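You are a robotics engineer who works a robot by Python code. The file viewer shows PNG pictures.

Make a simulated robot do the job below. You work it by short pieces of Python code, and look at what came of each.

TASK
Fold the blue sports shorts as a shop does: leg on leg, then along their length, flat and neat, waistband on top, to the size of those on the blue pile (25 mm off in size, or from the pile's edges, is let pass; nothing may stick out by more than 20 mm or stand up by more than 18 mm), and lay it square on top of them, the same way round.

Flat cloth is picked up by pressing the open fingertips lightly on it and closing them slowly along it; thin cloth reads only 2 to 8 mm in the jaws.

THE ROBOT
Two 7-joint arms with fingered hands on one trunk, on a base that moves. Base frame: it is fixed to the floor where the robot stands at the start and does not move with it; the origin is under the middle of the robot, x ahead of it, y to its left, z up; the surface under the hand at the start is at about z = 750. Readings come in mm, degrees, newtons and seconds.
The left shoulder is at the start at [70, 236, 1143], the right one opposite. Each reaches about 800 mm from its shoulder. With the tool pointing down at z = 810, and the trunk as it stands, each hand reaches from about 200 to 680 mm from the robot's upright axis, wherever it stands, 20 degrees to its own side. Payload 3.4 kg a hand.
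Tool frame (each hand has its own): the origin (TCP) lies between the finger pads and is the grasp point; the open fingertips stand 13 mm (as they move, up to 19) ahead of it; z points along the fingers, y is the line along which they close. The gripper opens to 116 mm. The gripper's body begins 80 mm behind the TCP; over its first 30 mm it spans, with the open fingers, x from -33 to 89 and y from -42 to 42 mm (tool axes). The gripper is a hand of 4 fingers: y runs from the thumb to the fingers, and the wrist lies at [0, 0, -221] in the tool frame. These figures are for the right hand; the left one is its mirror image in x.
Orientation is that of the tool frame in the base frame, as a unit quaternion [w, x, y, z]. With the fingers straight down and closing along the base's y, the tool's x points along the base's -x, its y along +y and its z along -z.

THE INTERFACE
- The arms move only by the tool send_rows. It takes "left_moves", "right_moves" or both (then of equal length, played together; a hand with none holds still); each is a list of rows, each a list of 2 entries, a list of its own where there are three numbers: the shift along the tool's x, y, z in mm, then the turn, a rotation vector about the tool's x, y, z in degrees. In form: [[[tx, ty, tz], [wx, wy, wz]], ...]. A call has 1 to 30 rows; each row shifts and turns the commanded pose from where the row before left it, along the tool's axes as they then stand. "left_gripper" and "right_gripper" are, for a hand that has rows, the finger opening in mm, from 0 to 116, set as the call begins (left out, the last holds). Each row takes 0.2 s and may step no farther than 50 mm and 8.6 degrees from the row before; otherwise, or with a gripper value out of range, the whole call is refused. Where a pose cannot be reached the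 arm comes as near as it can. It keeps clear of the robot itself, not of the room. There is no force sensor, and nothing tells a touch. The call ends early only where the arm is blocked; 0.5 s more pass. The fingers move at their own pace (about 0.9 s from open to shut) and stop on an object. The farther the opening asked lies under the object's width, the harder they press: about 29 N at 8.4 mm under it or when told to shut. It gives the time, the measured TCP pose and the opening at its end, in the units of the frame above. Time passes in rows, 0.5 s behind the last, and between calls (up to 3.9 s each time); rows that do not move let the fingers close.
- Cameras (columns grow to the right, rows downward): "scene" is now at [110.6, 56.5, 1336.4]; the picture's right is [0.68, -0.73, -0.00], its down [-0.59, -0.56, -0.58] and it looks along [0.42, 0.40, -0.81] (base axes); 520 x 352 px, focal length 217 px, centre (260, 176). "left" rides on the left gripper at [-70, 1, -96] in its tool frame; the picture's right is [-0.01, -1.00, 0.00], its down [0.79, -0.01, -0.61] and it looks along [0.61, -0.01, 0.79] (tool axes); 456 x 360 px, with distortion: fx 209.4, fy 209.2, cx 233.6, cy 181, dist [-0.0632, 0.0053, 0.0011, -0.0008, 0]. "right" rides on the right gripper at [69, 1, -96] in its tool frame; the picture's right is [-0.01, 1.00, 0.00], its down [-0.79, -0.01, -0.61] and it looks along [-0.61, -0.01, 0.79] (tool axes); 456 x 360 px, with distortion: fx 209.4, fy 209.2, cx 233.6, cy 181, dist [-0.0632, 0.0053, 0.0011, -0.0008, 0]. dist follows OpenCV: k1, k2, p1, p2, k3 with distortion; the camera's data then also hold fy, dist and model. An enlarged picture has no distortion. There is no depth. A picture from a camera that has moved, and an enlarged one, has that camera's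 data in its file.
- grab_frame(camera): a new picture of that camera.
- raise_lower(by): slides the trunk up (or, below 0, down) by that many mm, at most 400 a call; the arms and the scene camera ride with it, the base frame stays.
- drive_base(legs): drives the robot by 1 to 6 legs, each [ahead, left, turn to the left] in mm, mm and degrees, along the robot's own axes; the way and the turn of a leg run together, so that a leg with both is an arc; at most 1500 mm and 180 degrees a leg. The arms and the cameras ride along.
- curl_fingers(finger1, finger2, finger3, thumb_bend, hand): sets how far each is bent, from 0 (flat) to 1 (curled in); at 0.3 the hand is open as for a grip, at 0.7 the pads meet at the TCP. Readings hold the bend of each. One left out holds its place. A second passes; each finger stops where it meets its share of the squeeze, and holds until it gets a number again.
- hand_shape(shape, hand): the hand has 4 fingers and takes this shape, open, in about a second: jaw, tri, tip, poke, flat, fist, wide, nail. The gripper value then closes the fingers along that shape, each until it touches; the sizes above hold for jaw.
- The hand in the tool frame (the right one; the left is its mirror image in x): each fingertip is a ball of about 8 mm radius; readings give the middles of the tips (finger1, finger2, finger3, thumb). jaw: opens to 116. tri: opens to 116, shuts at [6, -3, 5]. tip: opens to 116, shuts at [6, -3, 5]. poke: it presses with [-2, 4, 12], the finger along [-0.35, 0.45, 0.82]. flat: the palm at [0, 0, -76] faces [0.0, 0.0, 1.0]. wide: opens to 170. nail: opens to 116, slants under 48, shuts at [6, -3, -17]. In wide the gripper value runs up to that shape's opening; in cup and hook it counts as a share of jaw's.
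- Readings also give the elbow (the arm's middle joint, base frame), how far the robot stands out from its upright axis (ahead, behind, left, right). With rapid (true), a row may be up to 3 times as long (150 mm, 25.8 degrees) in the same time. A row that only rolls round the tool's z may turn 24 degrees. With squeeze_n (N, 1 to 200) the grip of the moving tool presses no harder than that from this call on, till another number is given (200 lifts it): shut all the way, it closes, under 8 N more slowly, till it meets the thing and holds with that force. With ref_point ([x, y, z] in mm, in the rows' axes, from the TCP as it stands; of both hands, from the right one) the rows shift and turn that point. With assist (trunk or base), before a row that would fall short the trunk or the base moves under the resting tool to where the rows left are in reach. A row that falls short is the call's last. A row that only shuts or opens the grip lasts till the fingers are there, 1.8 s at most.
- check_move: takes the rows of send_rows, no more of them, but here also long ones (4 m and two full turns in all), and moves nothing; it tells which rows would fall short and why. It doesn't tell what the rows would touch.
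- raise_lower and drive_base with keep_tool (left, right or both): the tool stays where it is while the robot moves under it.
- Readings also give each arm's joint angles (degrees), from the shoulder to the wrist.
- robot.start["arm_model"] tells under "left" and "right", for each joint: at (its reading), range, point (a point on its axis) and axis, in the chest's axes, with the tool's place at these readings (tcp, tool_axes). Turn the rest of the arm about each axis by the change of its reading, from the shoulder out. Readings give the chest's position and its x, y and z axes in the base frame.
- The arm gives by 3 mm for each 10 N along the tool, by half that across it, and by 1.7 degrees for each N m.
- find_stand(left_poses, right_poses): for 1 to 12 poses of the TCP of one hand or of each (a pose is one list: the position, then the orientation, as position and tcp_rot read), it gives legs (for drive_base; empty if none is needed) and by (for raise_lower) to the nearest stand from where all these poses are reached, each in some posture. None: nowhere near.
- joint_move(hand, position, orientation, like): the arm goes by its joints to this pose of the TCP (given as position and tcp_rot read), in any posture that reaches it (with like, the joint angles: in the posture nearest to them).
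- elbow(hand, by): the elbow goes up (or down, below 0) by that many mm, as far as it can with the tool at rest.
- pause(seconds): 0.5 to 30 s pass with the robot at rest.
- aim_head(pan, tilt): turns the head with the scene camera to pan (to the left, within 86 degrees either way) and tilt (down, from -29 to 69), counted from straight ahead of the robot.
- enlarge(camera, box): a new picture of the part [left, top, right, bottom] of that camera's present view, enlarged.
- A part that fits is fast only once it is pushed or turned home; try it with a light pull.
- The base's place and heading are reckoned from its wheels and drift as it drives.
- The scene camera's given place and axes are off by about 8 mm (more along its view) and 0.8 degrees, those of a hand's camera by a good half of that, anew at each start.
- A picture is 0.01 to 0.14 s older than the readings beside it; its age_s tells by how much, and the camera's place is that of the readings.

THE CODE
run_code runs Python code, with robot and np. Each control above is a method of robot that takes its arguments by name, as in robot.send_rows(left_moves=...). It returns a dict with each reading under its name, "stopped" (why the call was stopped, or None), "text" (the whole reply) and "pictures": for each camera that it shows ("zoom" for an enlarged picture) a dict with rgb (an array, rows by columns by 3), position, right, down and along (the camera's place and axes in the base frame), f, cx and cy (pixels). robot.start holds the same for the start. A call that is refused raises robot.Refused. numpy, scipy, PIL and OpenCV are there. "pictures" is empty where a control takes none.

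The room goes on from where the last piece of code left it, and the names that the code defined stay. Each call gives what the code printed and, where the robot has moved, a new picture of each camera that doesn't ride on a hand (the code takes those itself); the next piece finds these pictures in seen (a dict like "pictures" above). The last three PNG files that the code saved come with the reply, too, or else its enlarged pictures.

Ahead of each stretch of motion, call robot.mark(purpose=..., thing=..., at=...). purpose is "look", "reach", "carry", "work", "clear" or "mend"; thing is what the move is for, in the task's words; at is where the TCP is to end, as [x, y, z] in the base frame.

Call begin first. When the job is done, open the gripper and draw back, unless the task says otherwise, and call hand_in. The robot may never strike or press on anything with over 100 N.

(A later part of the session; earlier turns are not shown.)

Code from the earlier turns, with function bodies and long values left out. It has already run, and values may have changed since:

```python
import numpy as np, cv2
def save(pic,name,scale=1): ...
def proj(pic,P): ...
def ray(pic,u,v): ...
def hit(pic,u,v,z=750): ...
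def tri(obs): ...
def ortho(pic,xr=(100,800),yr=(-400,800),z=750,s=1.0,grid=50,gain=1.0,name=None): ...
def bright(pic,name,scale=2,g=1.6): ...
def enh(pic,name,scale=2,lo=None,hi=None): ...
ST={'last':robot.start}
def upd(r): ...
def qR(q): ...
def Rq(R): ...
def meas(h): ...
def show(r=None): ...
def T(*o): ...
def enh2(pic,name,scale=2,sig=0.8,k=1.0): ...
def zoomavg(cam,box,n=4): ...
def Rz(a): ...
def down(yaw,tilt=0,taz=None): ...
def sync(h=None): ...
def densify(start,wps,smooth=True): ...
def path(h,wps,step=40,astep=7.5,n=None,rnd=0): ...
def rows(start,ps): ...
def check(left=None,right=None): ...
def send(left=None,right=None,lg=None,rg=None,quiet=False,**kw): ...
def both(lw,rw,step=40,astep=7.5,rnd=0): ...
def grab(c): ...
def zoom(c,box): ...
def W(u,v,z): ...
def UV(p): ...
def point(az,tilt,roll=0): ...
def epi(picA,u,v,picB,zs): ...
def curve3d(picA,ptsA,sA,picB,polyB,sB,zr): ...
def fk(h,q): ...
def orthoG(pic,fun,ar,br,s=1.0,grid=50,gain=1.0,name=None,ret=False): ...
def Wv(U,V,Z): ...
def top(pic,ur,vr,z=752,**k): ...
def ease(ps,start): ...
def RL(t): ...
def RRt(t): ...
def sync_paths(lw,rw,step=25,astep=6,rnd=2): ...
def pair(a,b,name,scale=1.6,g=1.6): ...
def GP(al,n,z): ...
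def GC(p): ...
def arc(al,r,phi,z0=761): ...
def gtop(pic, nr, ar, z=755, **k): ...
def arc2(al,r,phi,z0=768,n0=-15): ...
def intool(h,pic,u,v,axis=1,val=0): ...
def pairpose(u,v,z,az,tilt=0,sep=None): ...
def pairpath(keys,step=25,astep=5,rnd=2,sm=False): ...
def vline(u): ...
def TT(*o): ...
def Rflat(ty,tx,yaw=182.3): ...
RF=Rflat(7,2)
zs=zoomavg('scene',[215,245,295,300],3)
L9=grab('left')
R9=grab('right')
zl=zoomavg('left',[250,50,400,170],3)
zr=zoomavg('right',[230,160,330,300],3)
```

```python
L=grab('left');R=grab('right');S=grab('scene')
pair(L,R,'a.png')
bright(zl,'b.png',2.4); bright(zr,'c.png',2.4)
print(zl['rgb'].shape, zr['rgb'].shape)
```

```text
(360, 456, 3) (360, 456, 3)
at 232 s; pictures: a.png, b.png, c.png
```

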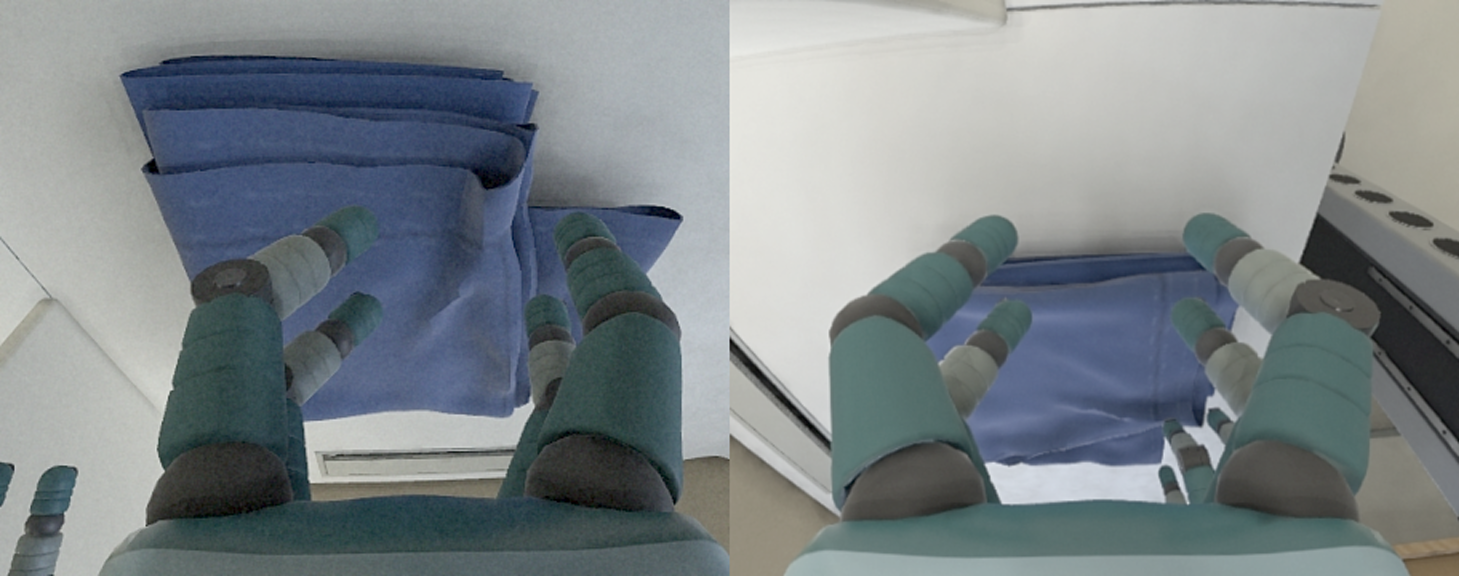

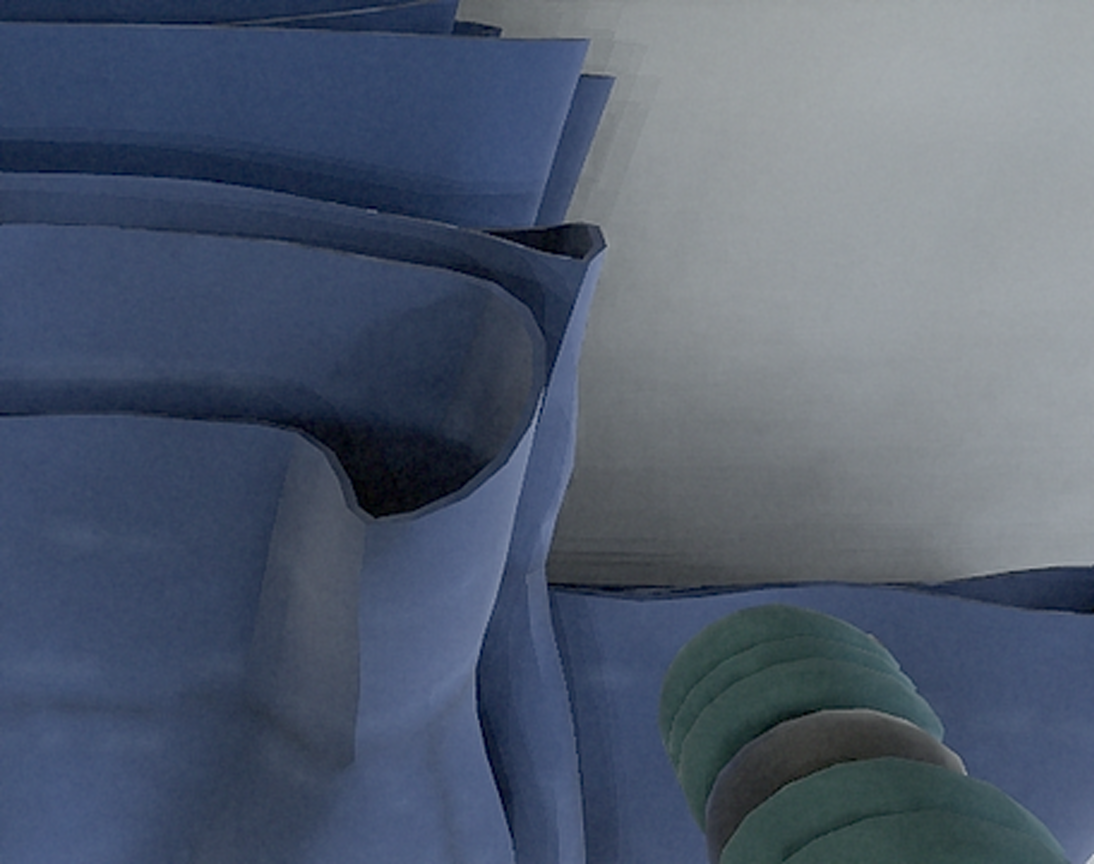

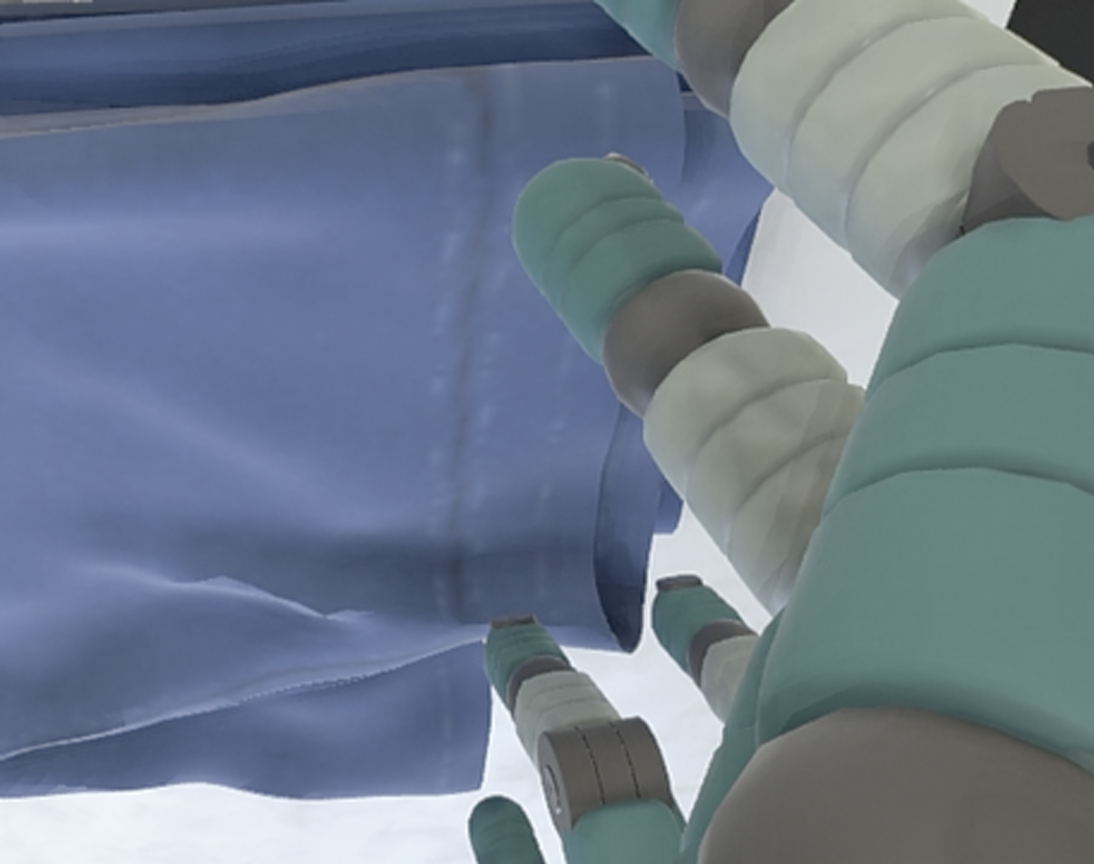

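```python
bright(S,'a.png',2.4)
print(proj(S,W(320,-23,827)), proj(S,W(560,-180,795)), proj(S,W(330,108,785)))
zs=zoomavg('scene',[190,110,370,250],4); bright(zs,'b.png',2.4)
for k in ['left_fingertips','left_finger_bends','left_bend']:
    print(k, ST['last'].get(k))
print([k for k in ST['last'].keys()])
```

```text
[257.50029105 267.73397961] [311.38712692 184.65512227] [203.41733552 266.93379576]
left_fingertips [[-18.9, 11.9, 6.4], [19.0, 8.8, 5.0], [18.7, -65.3, 5.9], [-18.1, -65.8, 5.3]]
left_finger_bends None
left_bend [0.67, 0.69, 0.3, 0.31]
['stopped', 'text', 't', 'left_position', 'left_tcp_rot', 'left_finger_gap', 'left_shape', 'left_bend', 'left_fingertips', 'left_joint angles', 'left_elbow', 'right_position', 'right_tcp_rot', 'right_finger_gap', 'right_shape', 'right_bend', 'right_fingertips', 'right_joint angles', 'right_elbow', "left joints allow a turn about the tool's z of", 'trunk travel left (down, up)', 'robot x, y, heading', 'stands out', 'chest position', 'chest axes', 'head pan, tilt', 'pictures']
at 232 s; pictures: a.png, b.png
```

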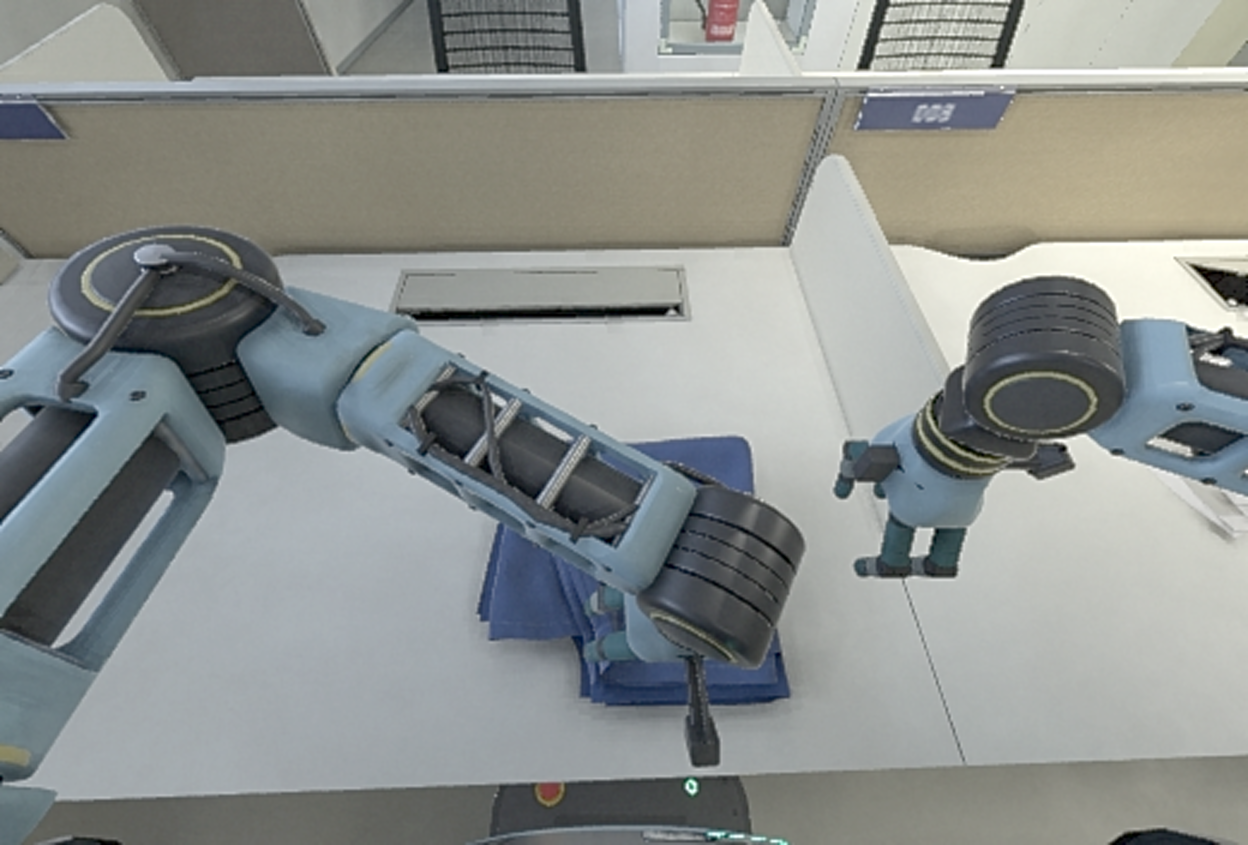

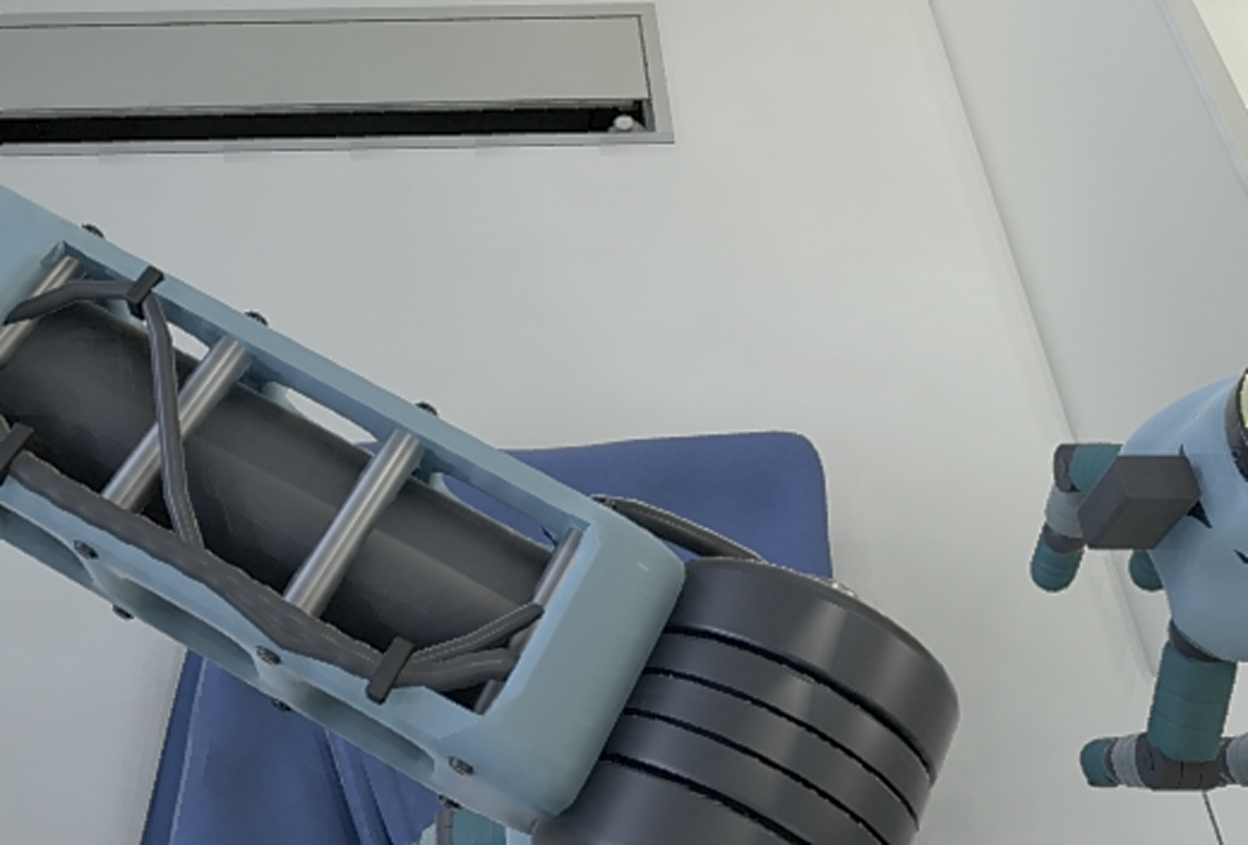

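```python
print(UV(zl['position']),UV(zr['position']))
rimL=np.array([(0,413),(100,413),(200,420),(300,430),(330,452),(345,485),(358,510),(372,518),(410,515),(455,498),(495,465),(525,420),(543,370),(543,330),(520,295),(480,275),(400,258),(300,240),(200,230),(100,224)],float)
rimR=np.array([(683,100),(680,160),(660,250),(640,330),(618,405),(603,460),(595,520),(594,570),(600,615),(615,643),(630,652),(640,640),(645,600),(648,560),(652,530),(660,480)],float)
def dens(c,n=12): 
    t=np.linspace(0,len(c)-1,(len(c)-1)*n+1); return np.stack([np.interp(t,np.arange(len(c)),c[:,k]) for k in range(2)],1)
D=dens(rimR)
for p in rimL:
    es=[]
    for q in D:
        P,e=tri([(zl,p[0]/2.4,p[1]/2.4),(zr,q[0]/2.4,q[1]/2.4)]); es.append((e[0],q,P))
    ee=np.array([x[0] for x in es])
    idx=[i for i in range(len(ee)) if (i==0 or ee[i]<=ee[i-1]) and (i==len(ee)-1 or ee[i]<=ee[i+1]) and ee[i]<4]
    print(p,[(np.round(es[i][1]).tolist(),UV(es[i][2]).tolist(),round(es[i][0],1)) for i in idx])
for p in rimL[7:]:
    print(p,[UV(hit(zl,p[0]/2.4,p[1]/2.4,z)).tolist() for z in (795,805,815)])
```

```text
[256.9 -77.2 948.7] [ 414.4 -323.7 1001.2]
[  0. 413.] [([606.0, 451.0], [325.0, -56.8, 791.9], 0.1), ([656.0, 505.0], [316.9, -59.2, 810.5], 0.0)]
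[100. 413.] [([600.0, 480.0], [324.4, -45.2, 792.2], 0.2), ([652.0, 530.0], [316.2, -49.1, 810.8], 0.1)]
[200. 420.] [([596.0, 510.0], [324.1, -33.8, 793.6], 0.1), ([648.0, 560.0], [315.8, -39.2, 812.7], 0.0)]
[300. 430.] [([595.0, 541.0], [323.5, -22.9, 796.0], 0.2), ([646.0, 590.0], [315.3, -29.6, 815.2], 0.0)]
[330. 452.] [([594.0, 562.0], [324.1, -20.3, 800.6], 0.1), ([644.0, 607.0], [316.0, -27.1, 818.5], 0.1)]
[345. 485.] [([596.0, 581.0], [325.0, -19.9, 806.5], 0.1), ([642.0, 623.0], [317.4, -26.3, 822.6], 0.1)]
[358. 510.] [([598.0, 600.0], [325.4, -19.7, 811.8], 0.1), ([640.0, 637.0], [318.4, -25.6, 825.8], 0.2)]
[372. 518.] [([599.0, 608.0], [325.3, -18.7, 813.5], 0.0), ([639.0, 641.0], [318.8, -24.3, 826.4], 0.0)]
[410. 515.] [([601.0, 617.0], [324.4, -15.1, 814.2], 0.0), ([635.0, 646.0], [318.8, -20.2, 825.4], 0.0)]
[455. 498.] [([606.0, 627.0], [322.3, -10.9, 814.3], 0.1), ([633.0, 648.0], [317.9, -15.4, 823.2], 0.0)]
[495. 465.] [([601.0, 617.0], [321.4, -4.8, 808.0], 0.1), ([635.0, 646.0], [315.9, -10.9, 820.0], 0.0)]
[525. 420.] [([598.0, 604.0], [319.6, 0.7, 800.4], 0.0), ([640.0, 640.0], [313.0, -7.5, 816.2], 0.1)]
[543. 370.] [([596.0, 585.0], [317.6, 5.3, 791.4], 0.1), ([642.0, 623.0], [310.4, -4.4, 809.6], 0.1)]
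[543. 330.] [([594.0, 566.0], [316.0, 7.7, 783.4], 0.2), ([644.0, 610.0], [308.4, -3.2, 804.7], 0.1)]
[520. 295.] [([595.0, 541.0], [314.5, 7.0, 775.6], 0.2), ([646.0, 590.0], [306.8, -4.4, 799.3], 0.0)]
[480. 275.] [([595.0, 524.0], [314.0, 3.2, 772.0], 0.2), ([647.0, 573.0], [306.1, -7.8, 796.1], 0.1)]
[400. 258.] [([598.0, 495.0], [313.6, -5.9, 768.2], 0.2), ([650.0, 545.0], [305.9, -15.5, 792.3], 0.0)]
[300. 240.] [([603.0, 460.0], [313.2, -17.8, 764.5], 0.2), ([655.0, 513.0], [305.6, -25.8, 789.1], 0.0)]
[200. 230.] [([612.0, 428.0], [312.7, -30.6, 763.2], 0.2), ([659.0, 484.0], [305.8, -36.4, 787.2], 0.1)]
[100. 224.] [([620.0, 399.0], [312.6, -43.3, 763.2], 0.3), ([660.0, 480.0], [306.6, -46.7, 791.6], 2.7)]
[372. 518.] [[334.6, -10.7, 795.0], [329.6, -15.1, 805.0], [324.5, -19.4, 815.0]]
[410. 515.] [[334.1, -6.2, 795.0], [329.0, -10.8, 805.0], [324.0, -15.5, 815.0]]
[455. 498.] [[331.7, -1.4, 795.0], [326.8, -6.4, 805.0], [321.9, -11.3, 815.0]]
[495. 465.] [[327.4, 1.9, 795.0], [322.8, -3.2, 805.0], [318.2, -8.4, 815.0]]
[525. 420.] [[321.9, 3.5, 795.0], [317.6, -1.8, 805.0], [313.4, -7.0, 815.0]]
[543. 370.] [[316.1, 3.4, 795.0], [312.2, -1.9, 805.0], [308.4, -7.1, 815.0]]
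[543. 330.] [[311.8, 1.7, 795.0], [308.2, -3.5, 805.0], [304.6, -8.6, 815.0]]
[520. 295.] [[308.2, -2.3, 795.0], [304.9, -7.2, 805.0], [301.5, -12.0, 815.0]]
[480. 275.] [[306.4, -7.4, 795.0], [303.2, -11.9, 805.0], [299.9, -16.5, 815.0]]
[400. 258.] [[305.1, -16.6, 795.0], [301.9, -20.5, 805.0], [298.8, -24.5, 815.0]]
[300. 240.] [[303.8, -27.7, 795.0], [300.7, -30.9, 805.0], [297.7, -34.2, 815.0]]
[200. 230.] [[303.3, -38.5, 795.0], [300.3, -41.0, 805.0], [297.2, -43.5, 815.0]]
[100. 224.] [[303.2, -49.0, 795.0], [300.2, -50.8, 805.0], [297.2, -52.7, 815.0]]
at 232 s; pictures: none, as the robot has not moved
```

```python
z1=zoomavg('left',[60,25,180,120],6); bright(z1,'a.png',2.4,2.0)
z2=zoomavg('left',[60,20,360,257],6); bright(z2,'b.png',2.4,1.8)
z3=zoomavg('right',[130,140,330,298],6); bright(z3,'c.png',2.4,1.6)
for p,z in (((590,40),778),((615,75),765),((605,240),786)):
    print(p,UV(hit(zl,p[0]/2.4,p[1]/2.4,z)))
```

```text
(590, 40) [287.7   3.8 778. ]
(615, 75) [293.3  14.4 765. ]
(605, 240) [305.    9.5 786. ]
at 232 s; pictures: a.png, b.png, c.png
```

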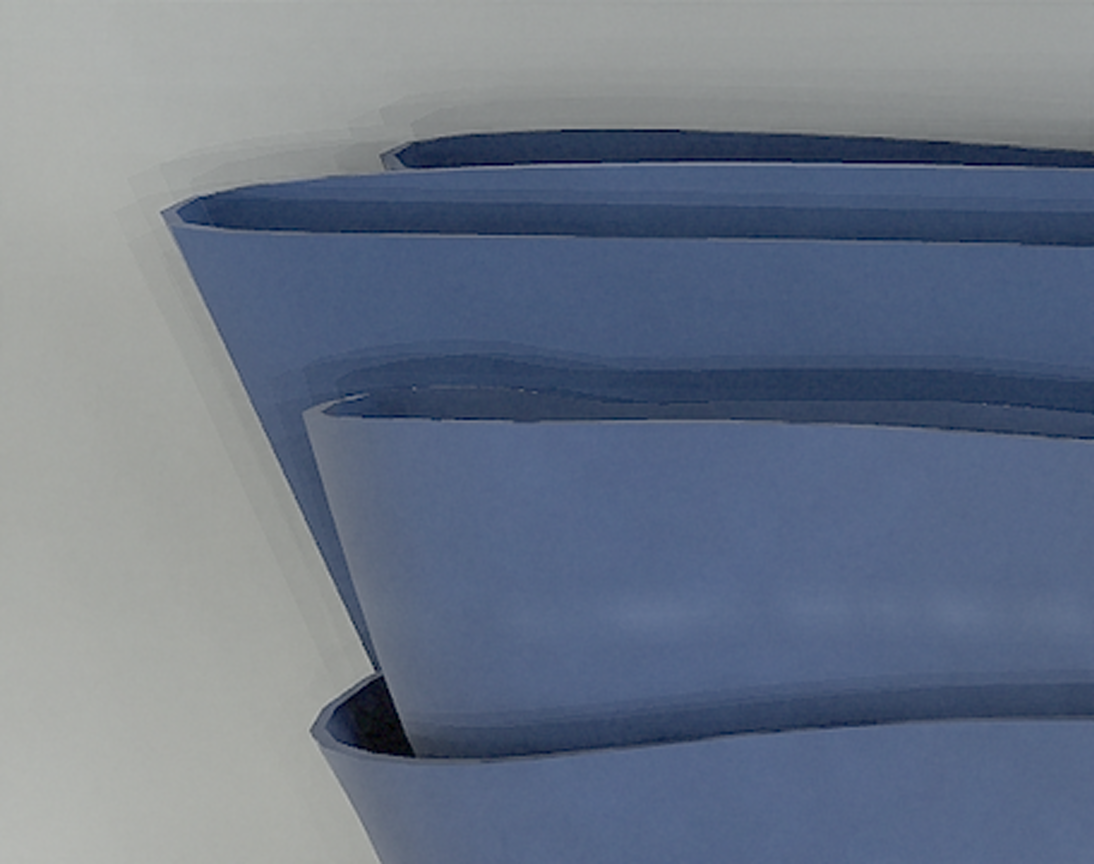

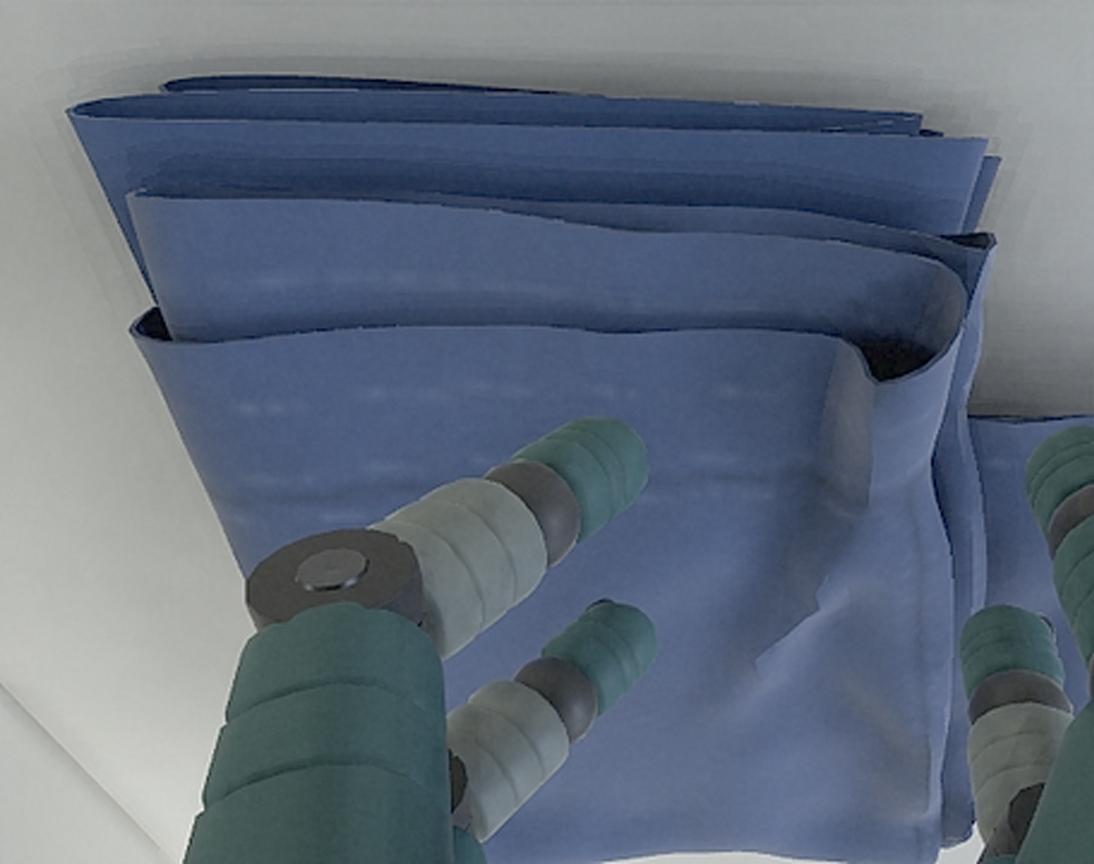

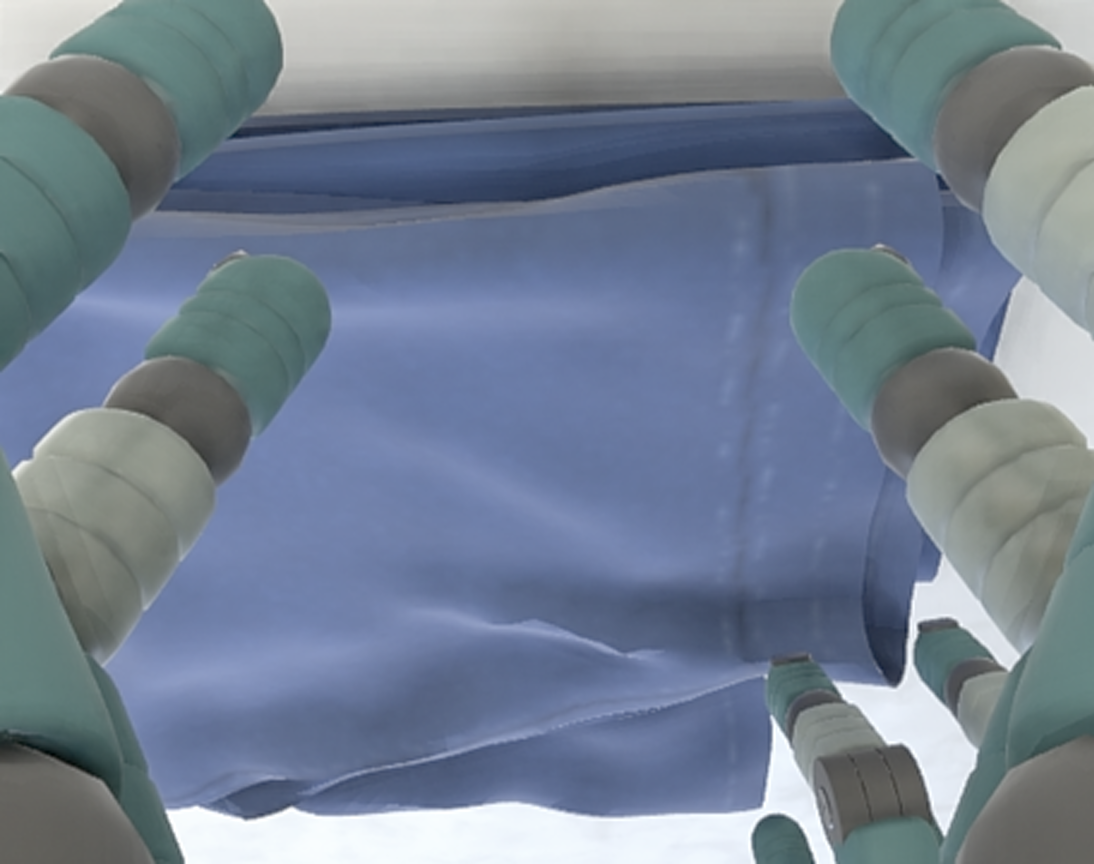

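```python
print('hem',UV(hit(zl,700/2.4,588/2.4,786)))
RG=Rflat(7,0)
robot.mark(purpose='work',thing='blue sports shorts',at=W(352,-28,803).tolist())
ps=path('left',[(W(347,-56,842),RG),(W(352,-47,816),RG)],step=12,rnd=1)
r=send(left=ps,lg=6)
print(r['left_fingertips'])
p,Rm=meas('left')
for t in r['left_fingertips']: print(UV(p+Rm.apply(t)))
L=grab('left');R=grab('right');pair(L,R,'a.png')
```

```text
hem [347.5  40.8 786. ]
left at [355.1   3.9 815. ] err [-0.   1.5 -1. ] ang 0.2 gap 10.2 tipz [4.6, 5.4, 4.7, 4.5] q [84.3, 10.9, -108.6, 123.1, 67.8, -79.7, 28.2]
[[-19.2, 11.4, 4.6], [18.8, 11.7, 5.4], [18.8, -18.4, 4.7], [-18.1, -13.7, 4.5]]
[334.1 -57.7 808.2]
[371.9 -56.5 811.9]
[370.7 -26.4 812.5]
[334.2 -32.6 808.3]
at 234 s; pictures: scene, a.png
```

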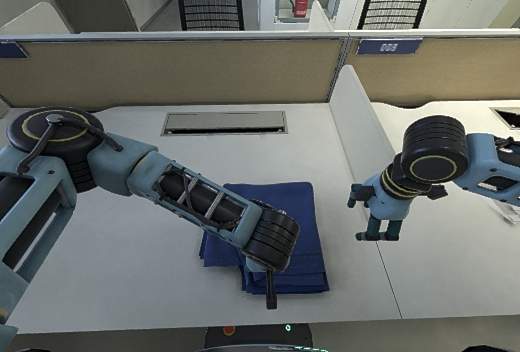

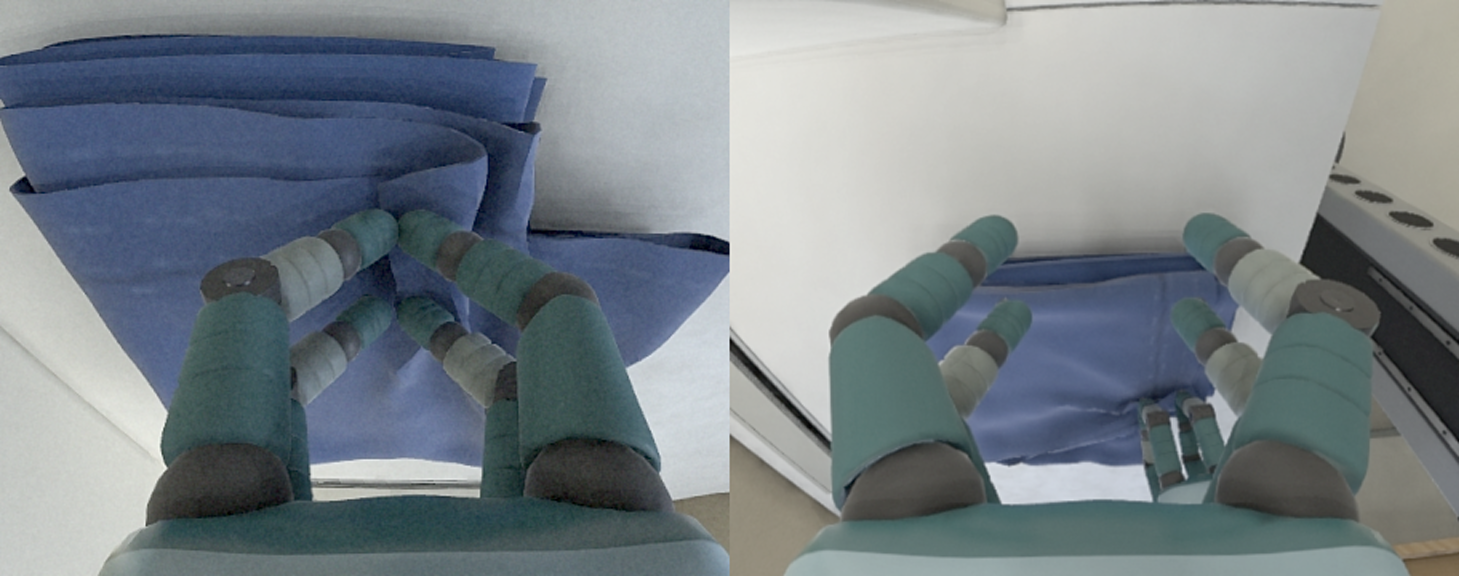

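```python
zl=zoomavg('left',[170,40,370,198],6); bright(zl,'b.png',2.4,1.8)
zr=zoomavg('right',[200,200,330,303],6); bright(zr,'c.png',2.4,1.6)
zl2=zoomavg('left',[170,130,370,288],6); bright(zl2,'a.png',2.4,1.8)
r=upd(robot.grab_frame(camera='left')) if False else None
rr=robot.grab_frame(camera='left'); print(rr['text'][:900])
```

```text
taken
at 234 s; pictures: b.png, c.png, a.png
```

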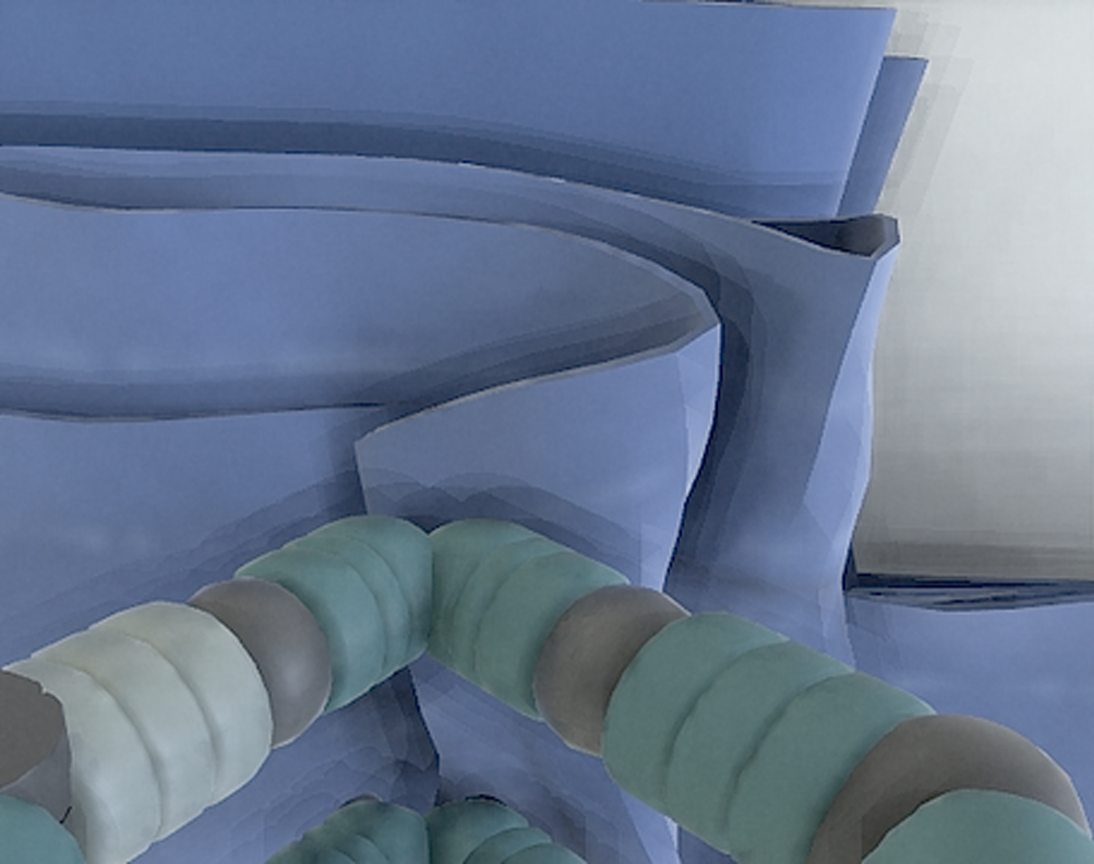

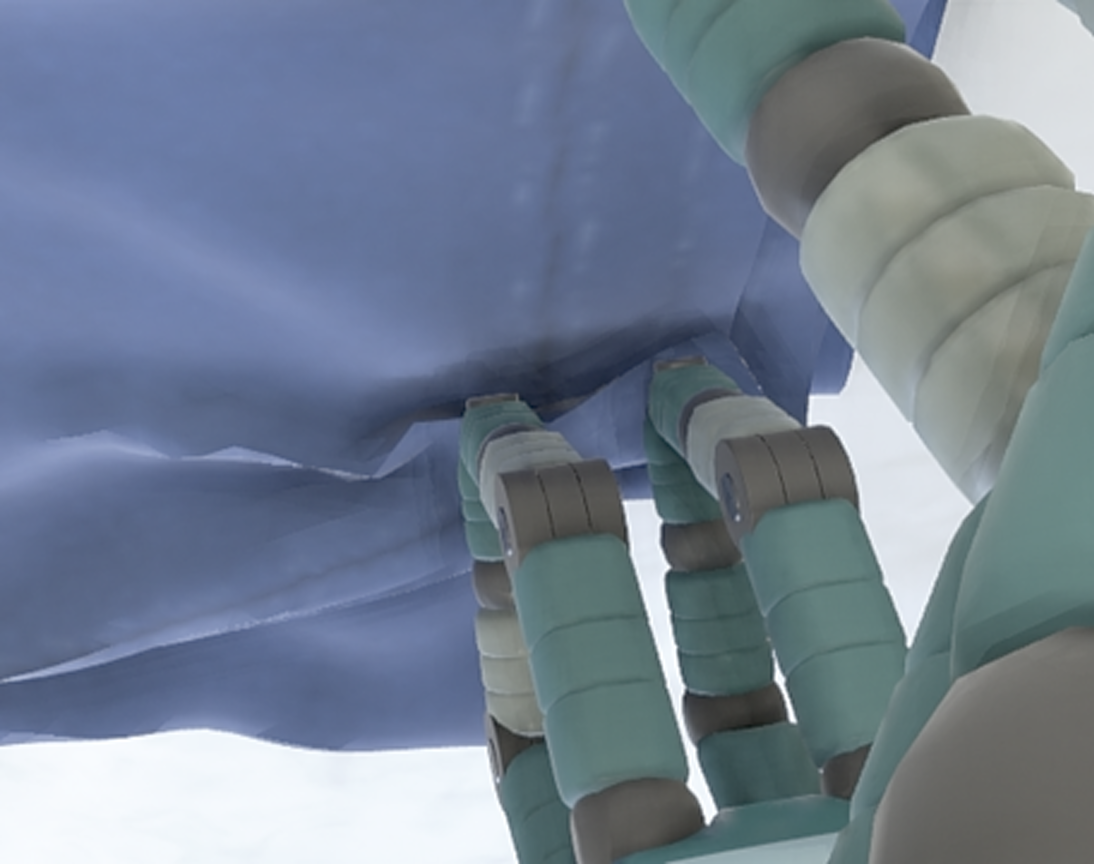

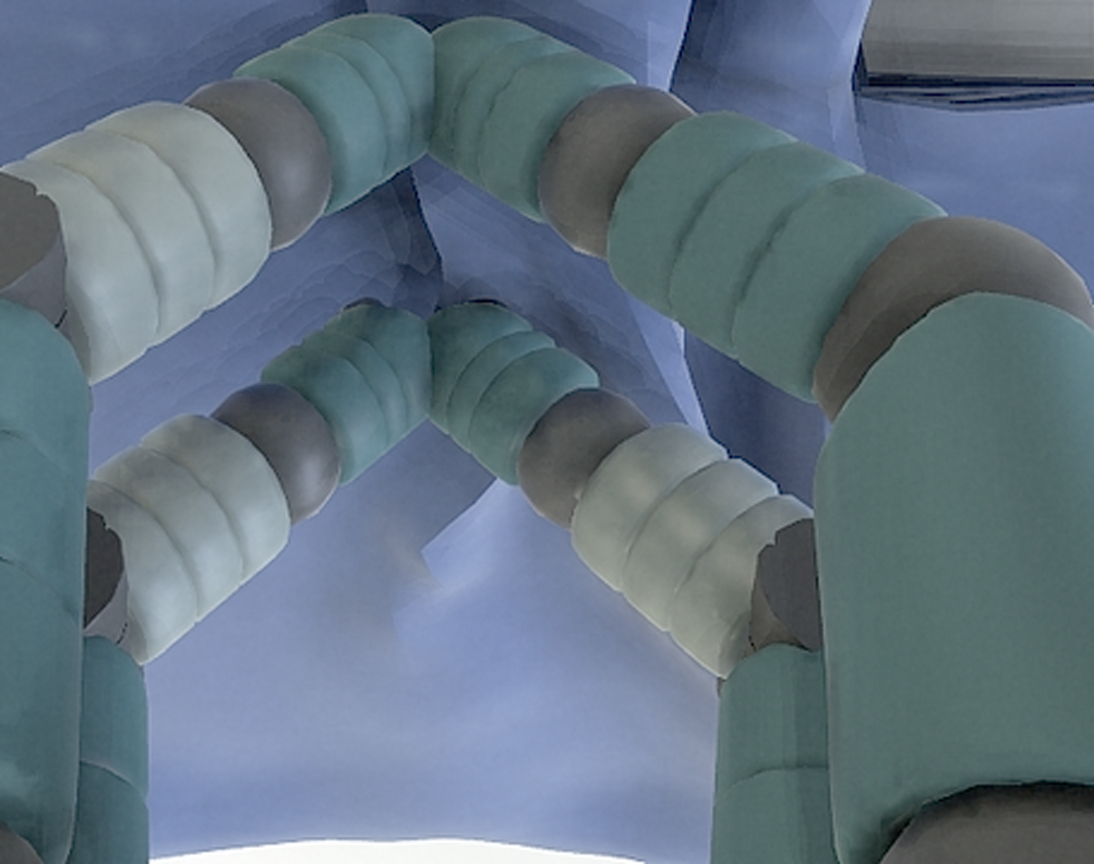

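```python
robot.mark(purpose='mend',thing='blue sports shorts',at=W(352,-25,807).tolist())
ps=path('left',[(W(352,-45,808),RG),(W(352,-25,807),RG)],step=5)
r=send(left=ps)
p,Rm=meas('left')
for t in r['left_fingertips']: print(UV(p+Rm.apply(t)))
L=grab('left');R=grab('right');pair(L,R,'a.png')
zl=zoomavg('left',[150,40,350,198],4); bright(zl,'b.png',2.4,1.8)
zr=zoomavg('right',[200,200,330,303],4); bright(zr,'c.png',2.4,1.6)
```

```text
left at [353.1  24.7 806.9] err [ 1.   0.5 -0.1] ang 0.2 gap 2.8 tipz [4.1, 4.1, 4.3, 3.7] q [84.2, 15.1, -110.7, 126.0, 65.4, -78.5, 27.7]
[334.5 -28.9 800.6]
[372.4 -28.  805.1]
[371.8  -8.4 804.8]
[334.9 -15.7 801. ]
at 236 s; pictures: scene, a.png, b.png, c.png
```

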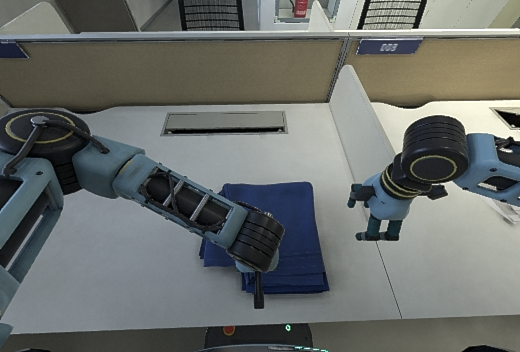

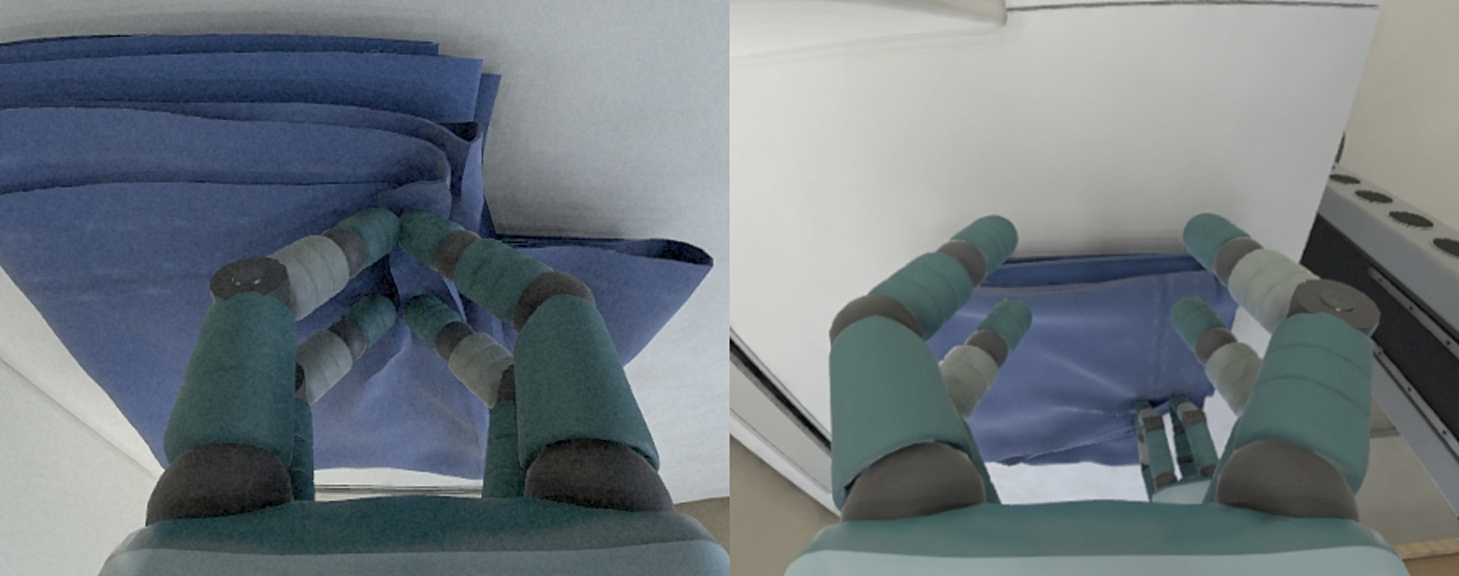

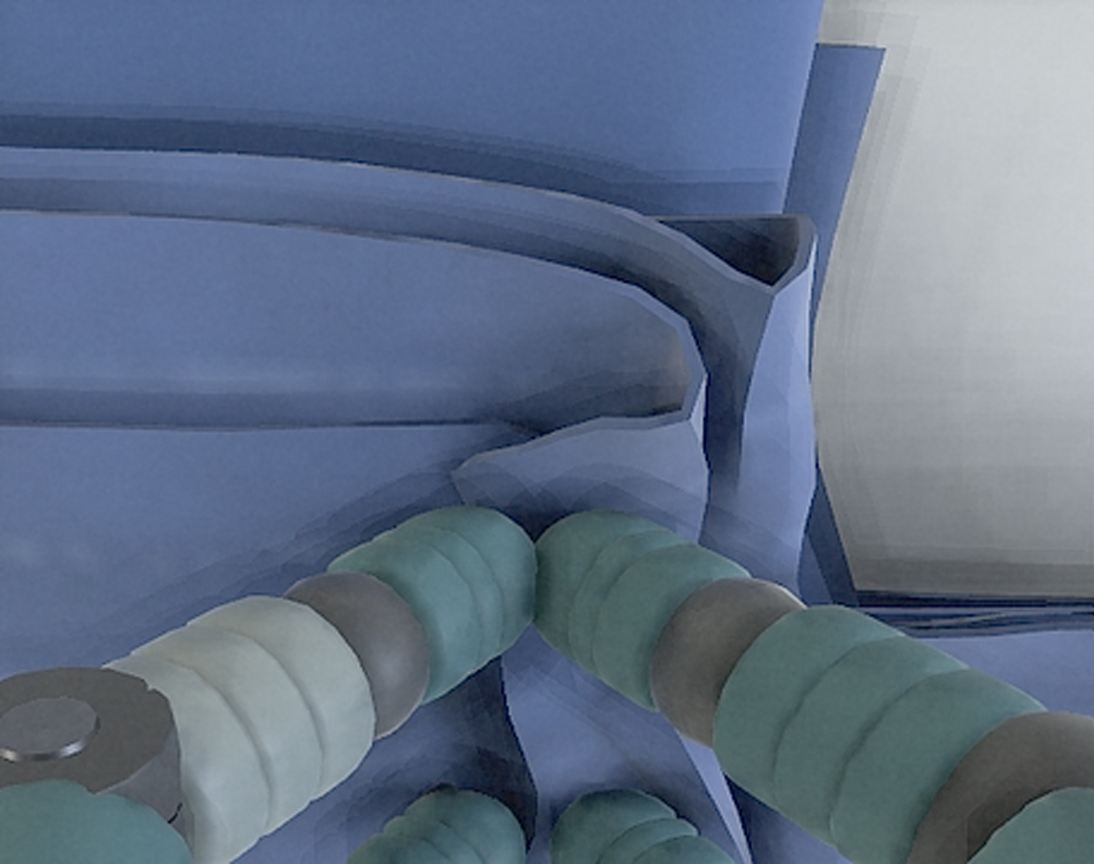

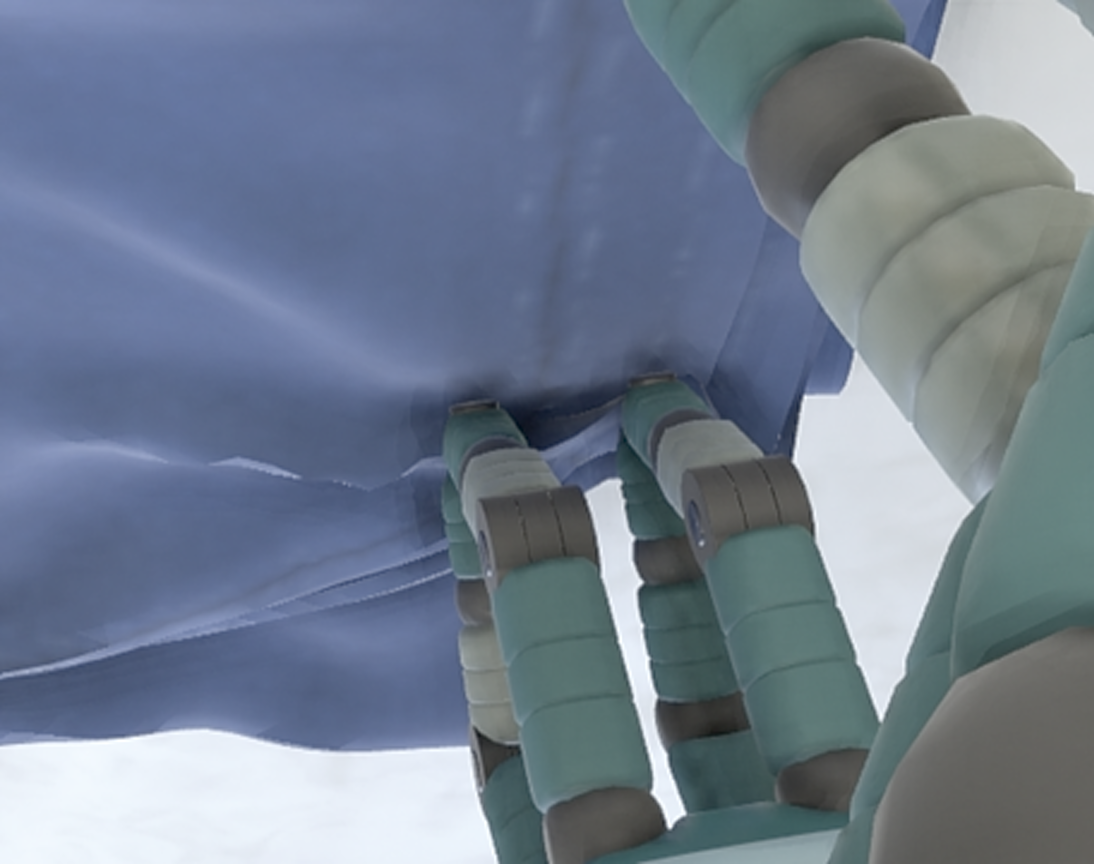

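```python
for p,z in (((455,470),795),((705,400),797),((775,290),797),((810,220),783)): print(p,UV(hit(zl,p[0]/2.4,p[1]/2.4,z)))
robot.mark(purpose='mend',thing='blue sports shorts',at=W(352,-6,810).tolist())
ps=path('left',[(W(351,-22,810),RG),(W(350,-6,810),RG)],step=4)
r=send(left=ps)
p,Rm=meas('left')
for t in r['left_fingertips']: print(UV(p+Rm.apply(t)))
L=grab('left');R=grab('right');pair(L,R,'a.png')
zl=zoomavg('left',[150,40,350,198],4); bright(zl,'b.png',2.4,1.8)
zr=zoomavg('right',[200,200,330,303],4); bright(zr,'c.png',2.4,1.6)
```

```text
(455, 470) [326.3 -26.2 795. ]
(705, 400) [316.9  -3.3 797. ]
(775, 290) [3.067e+02 6.000e-01 7.970e+02]
(810, 220) [305.    6.5 783. ]
left at [348.2  43.4 809.9] err [ 0.8  0.6 -0.1] ang 0.3 gap 2.8 tipz [3.8, 4.3, 4.3, 3.7] q [85.0, 19.2, -111.6, 129.8, 64.6, -78.3, 27.4]
[332.8 -10.6 803.9]
[370.5  -9.8 807.9]
[369.5  10.8 807.8]
[332.7   3.5 804. ]
at 238 s; pictures: scene, a.png, b.png, c.png
```

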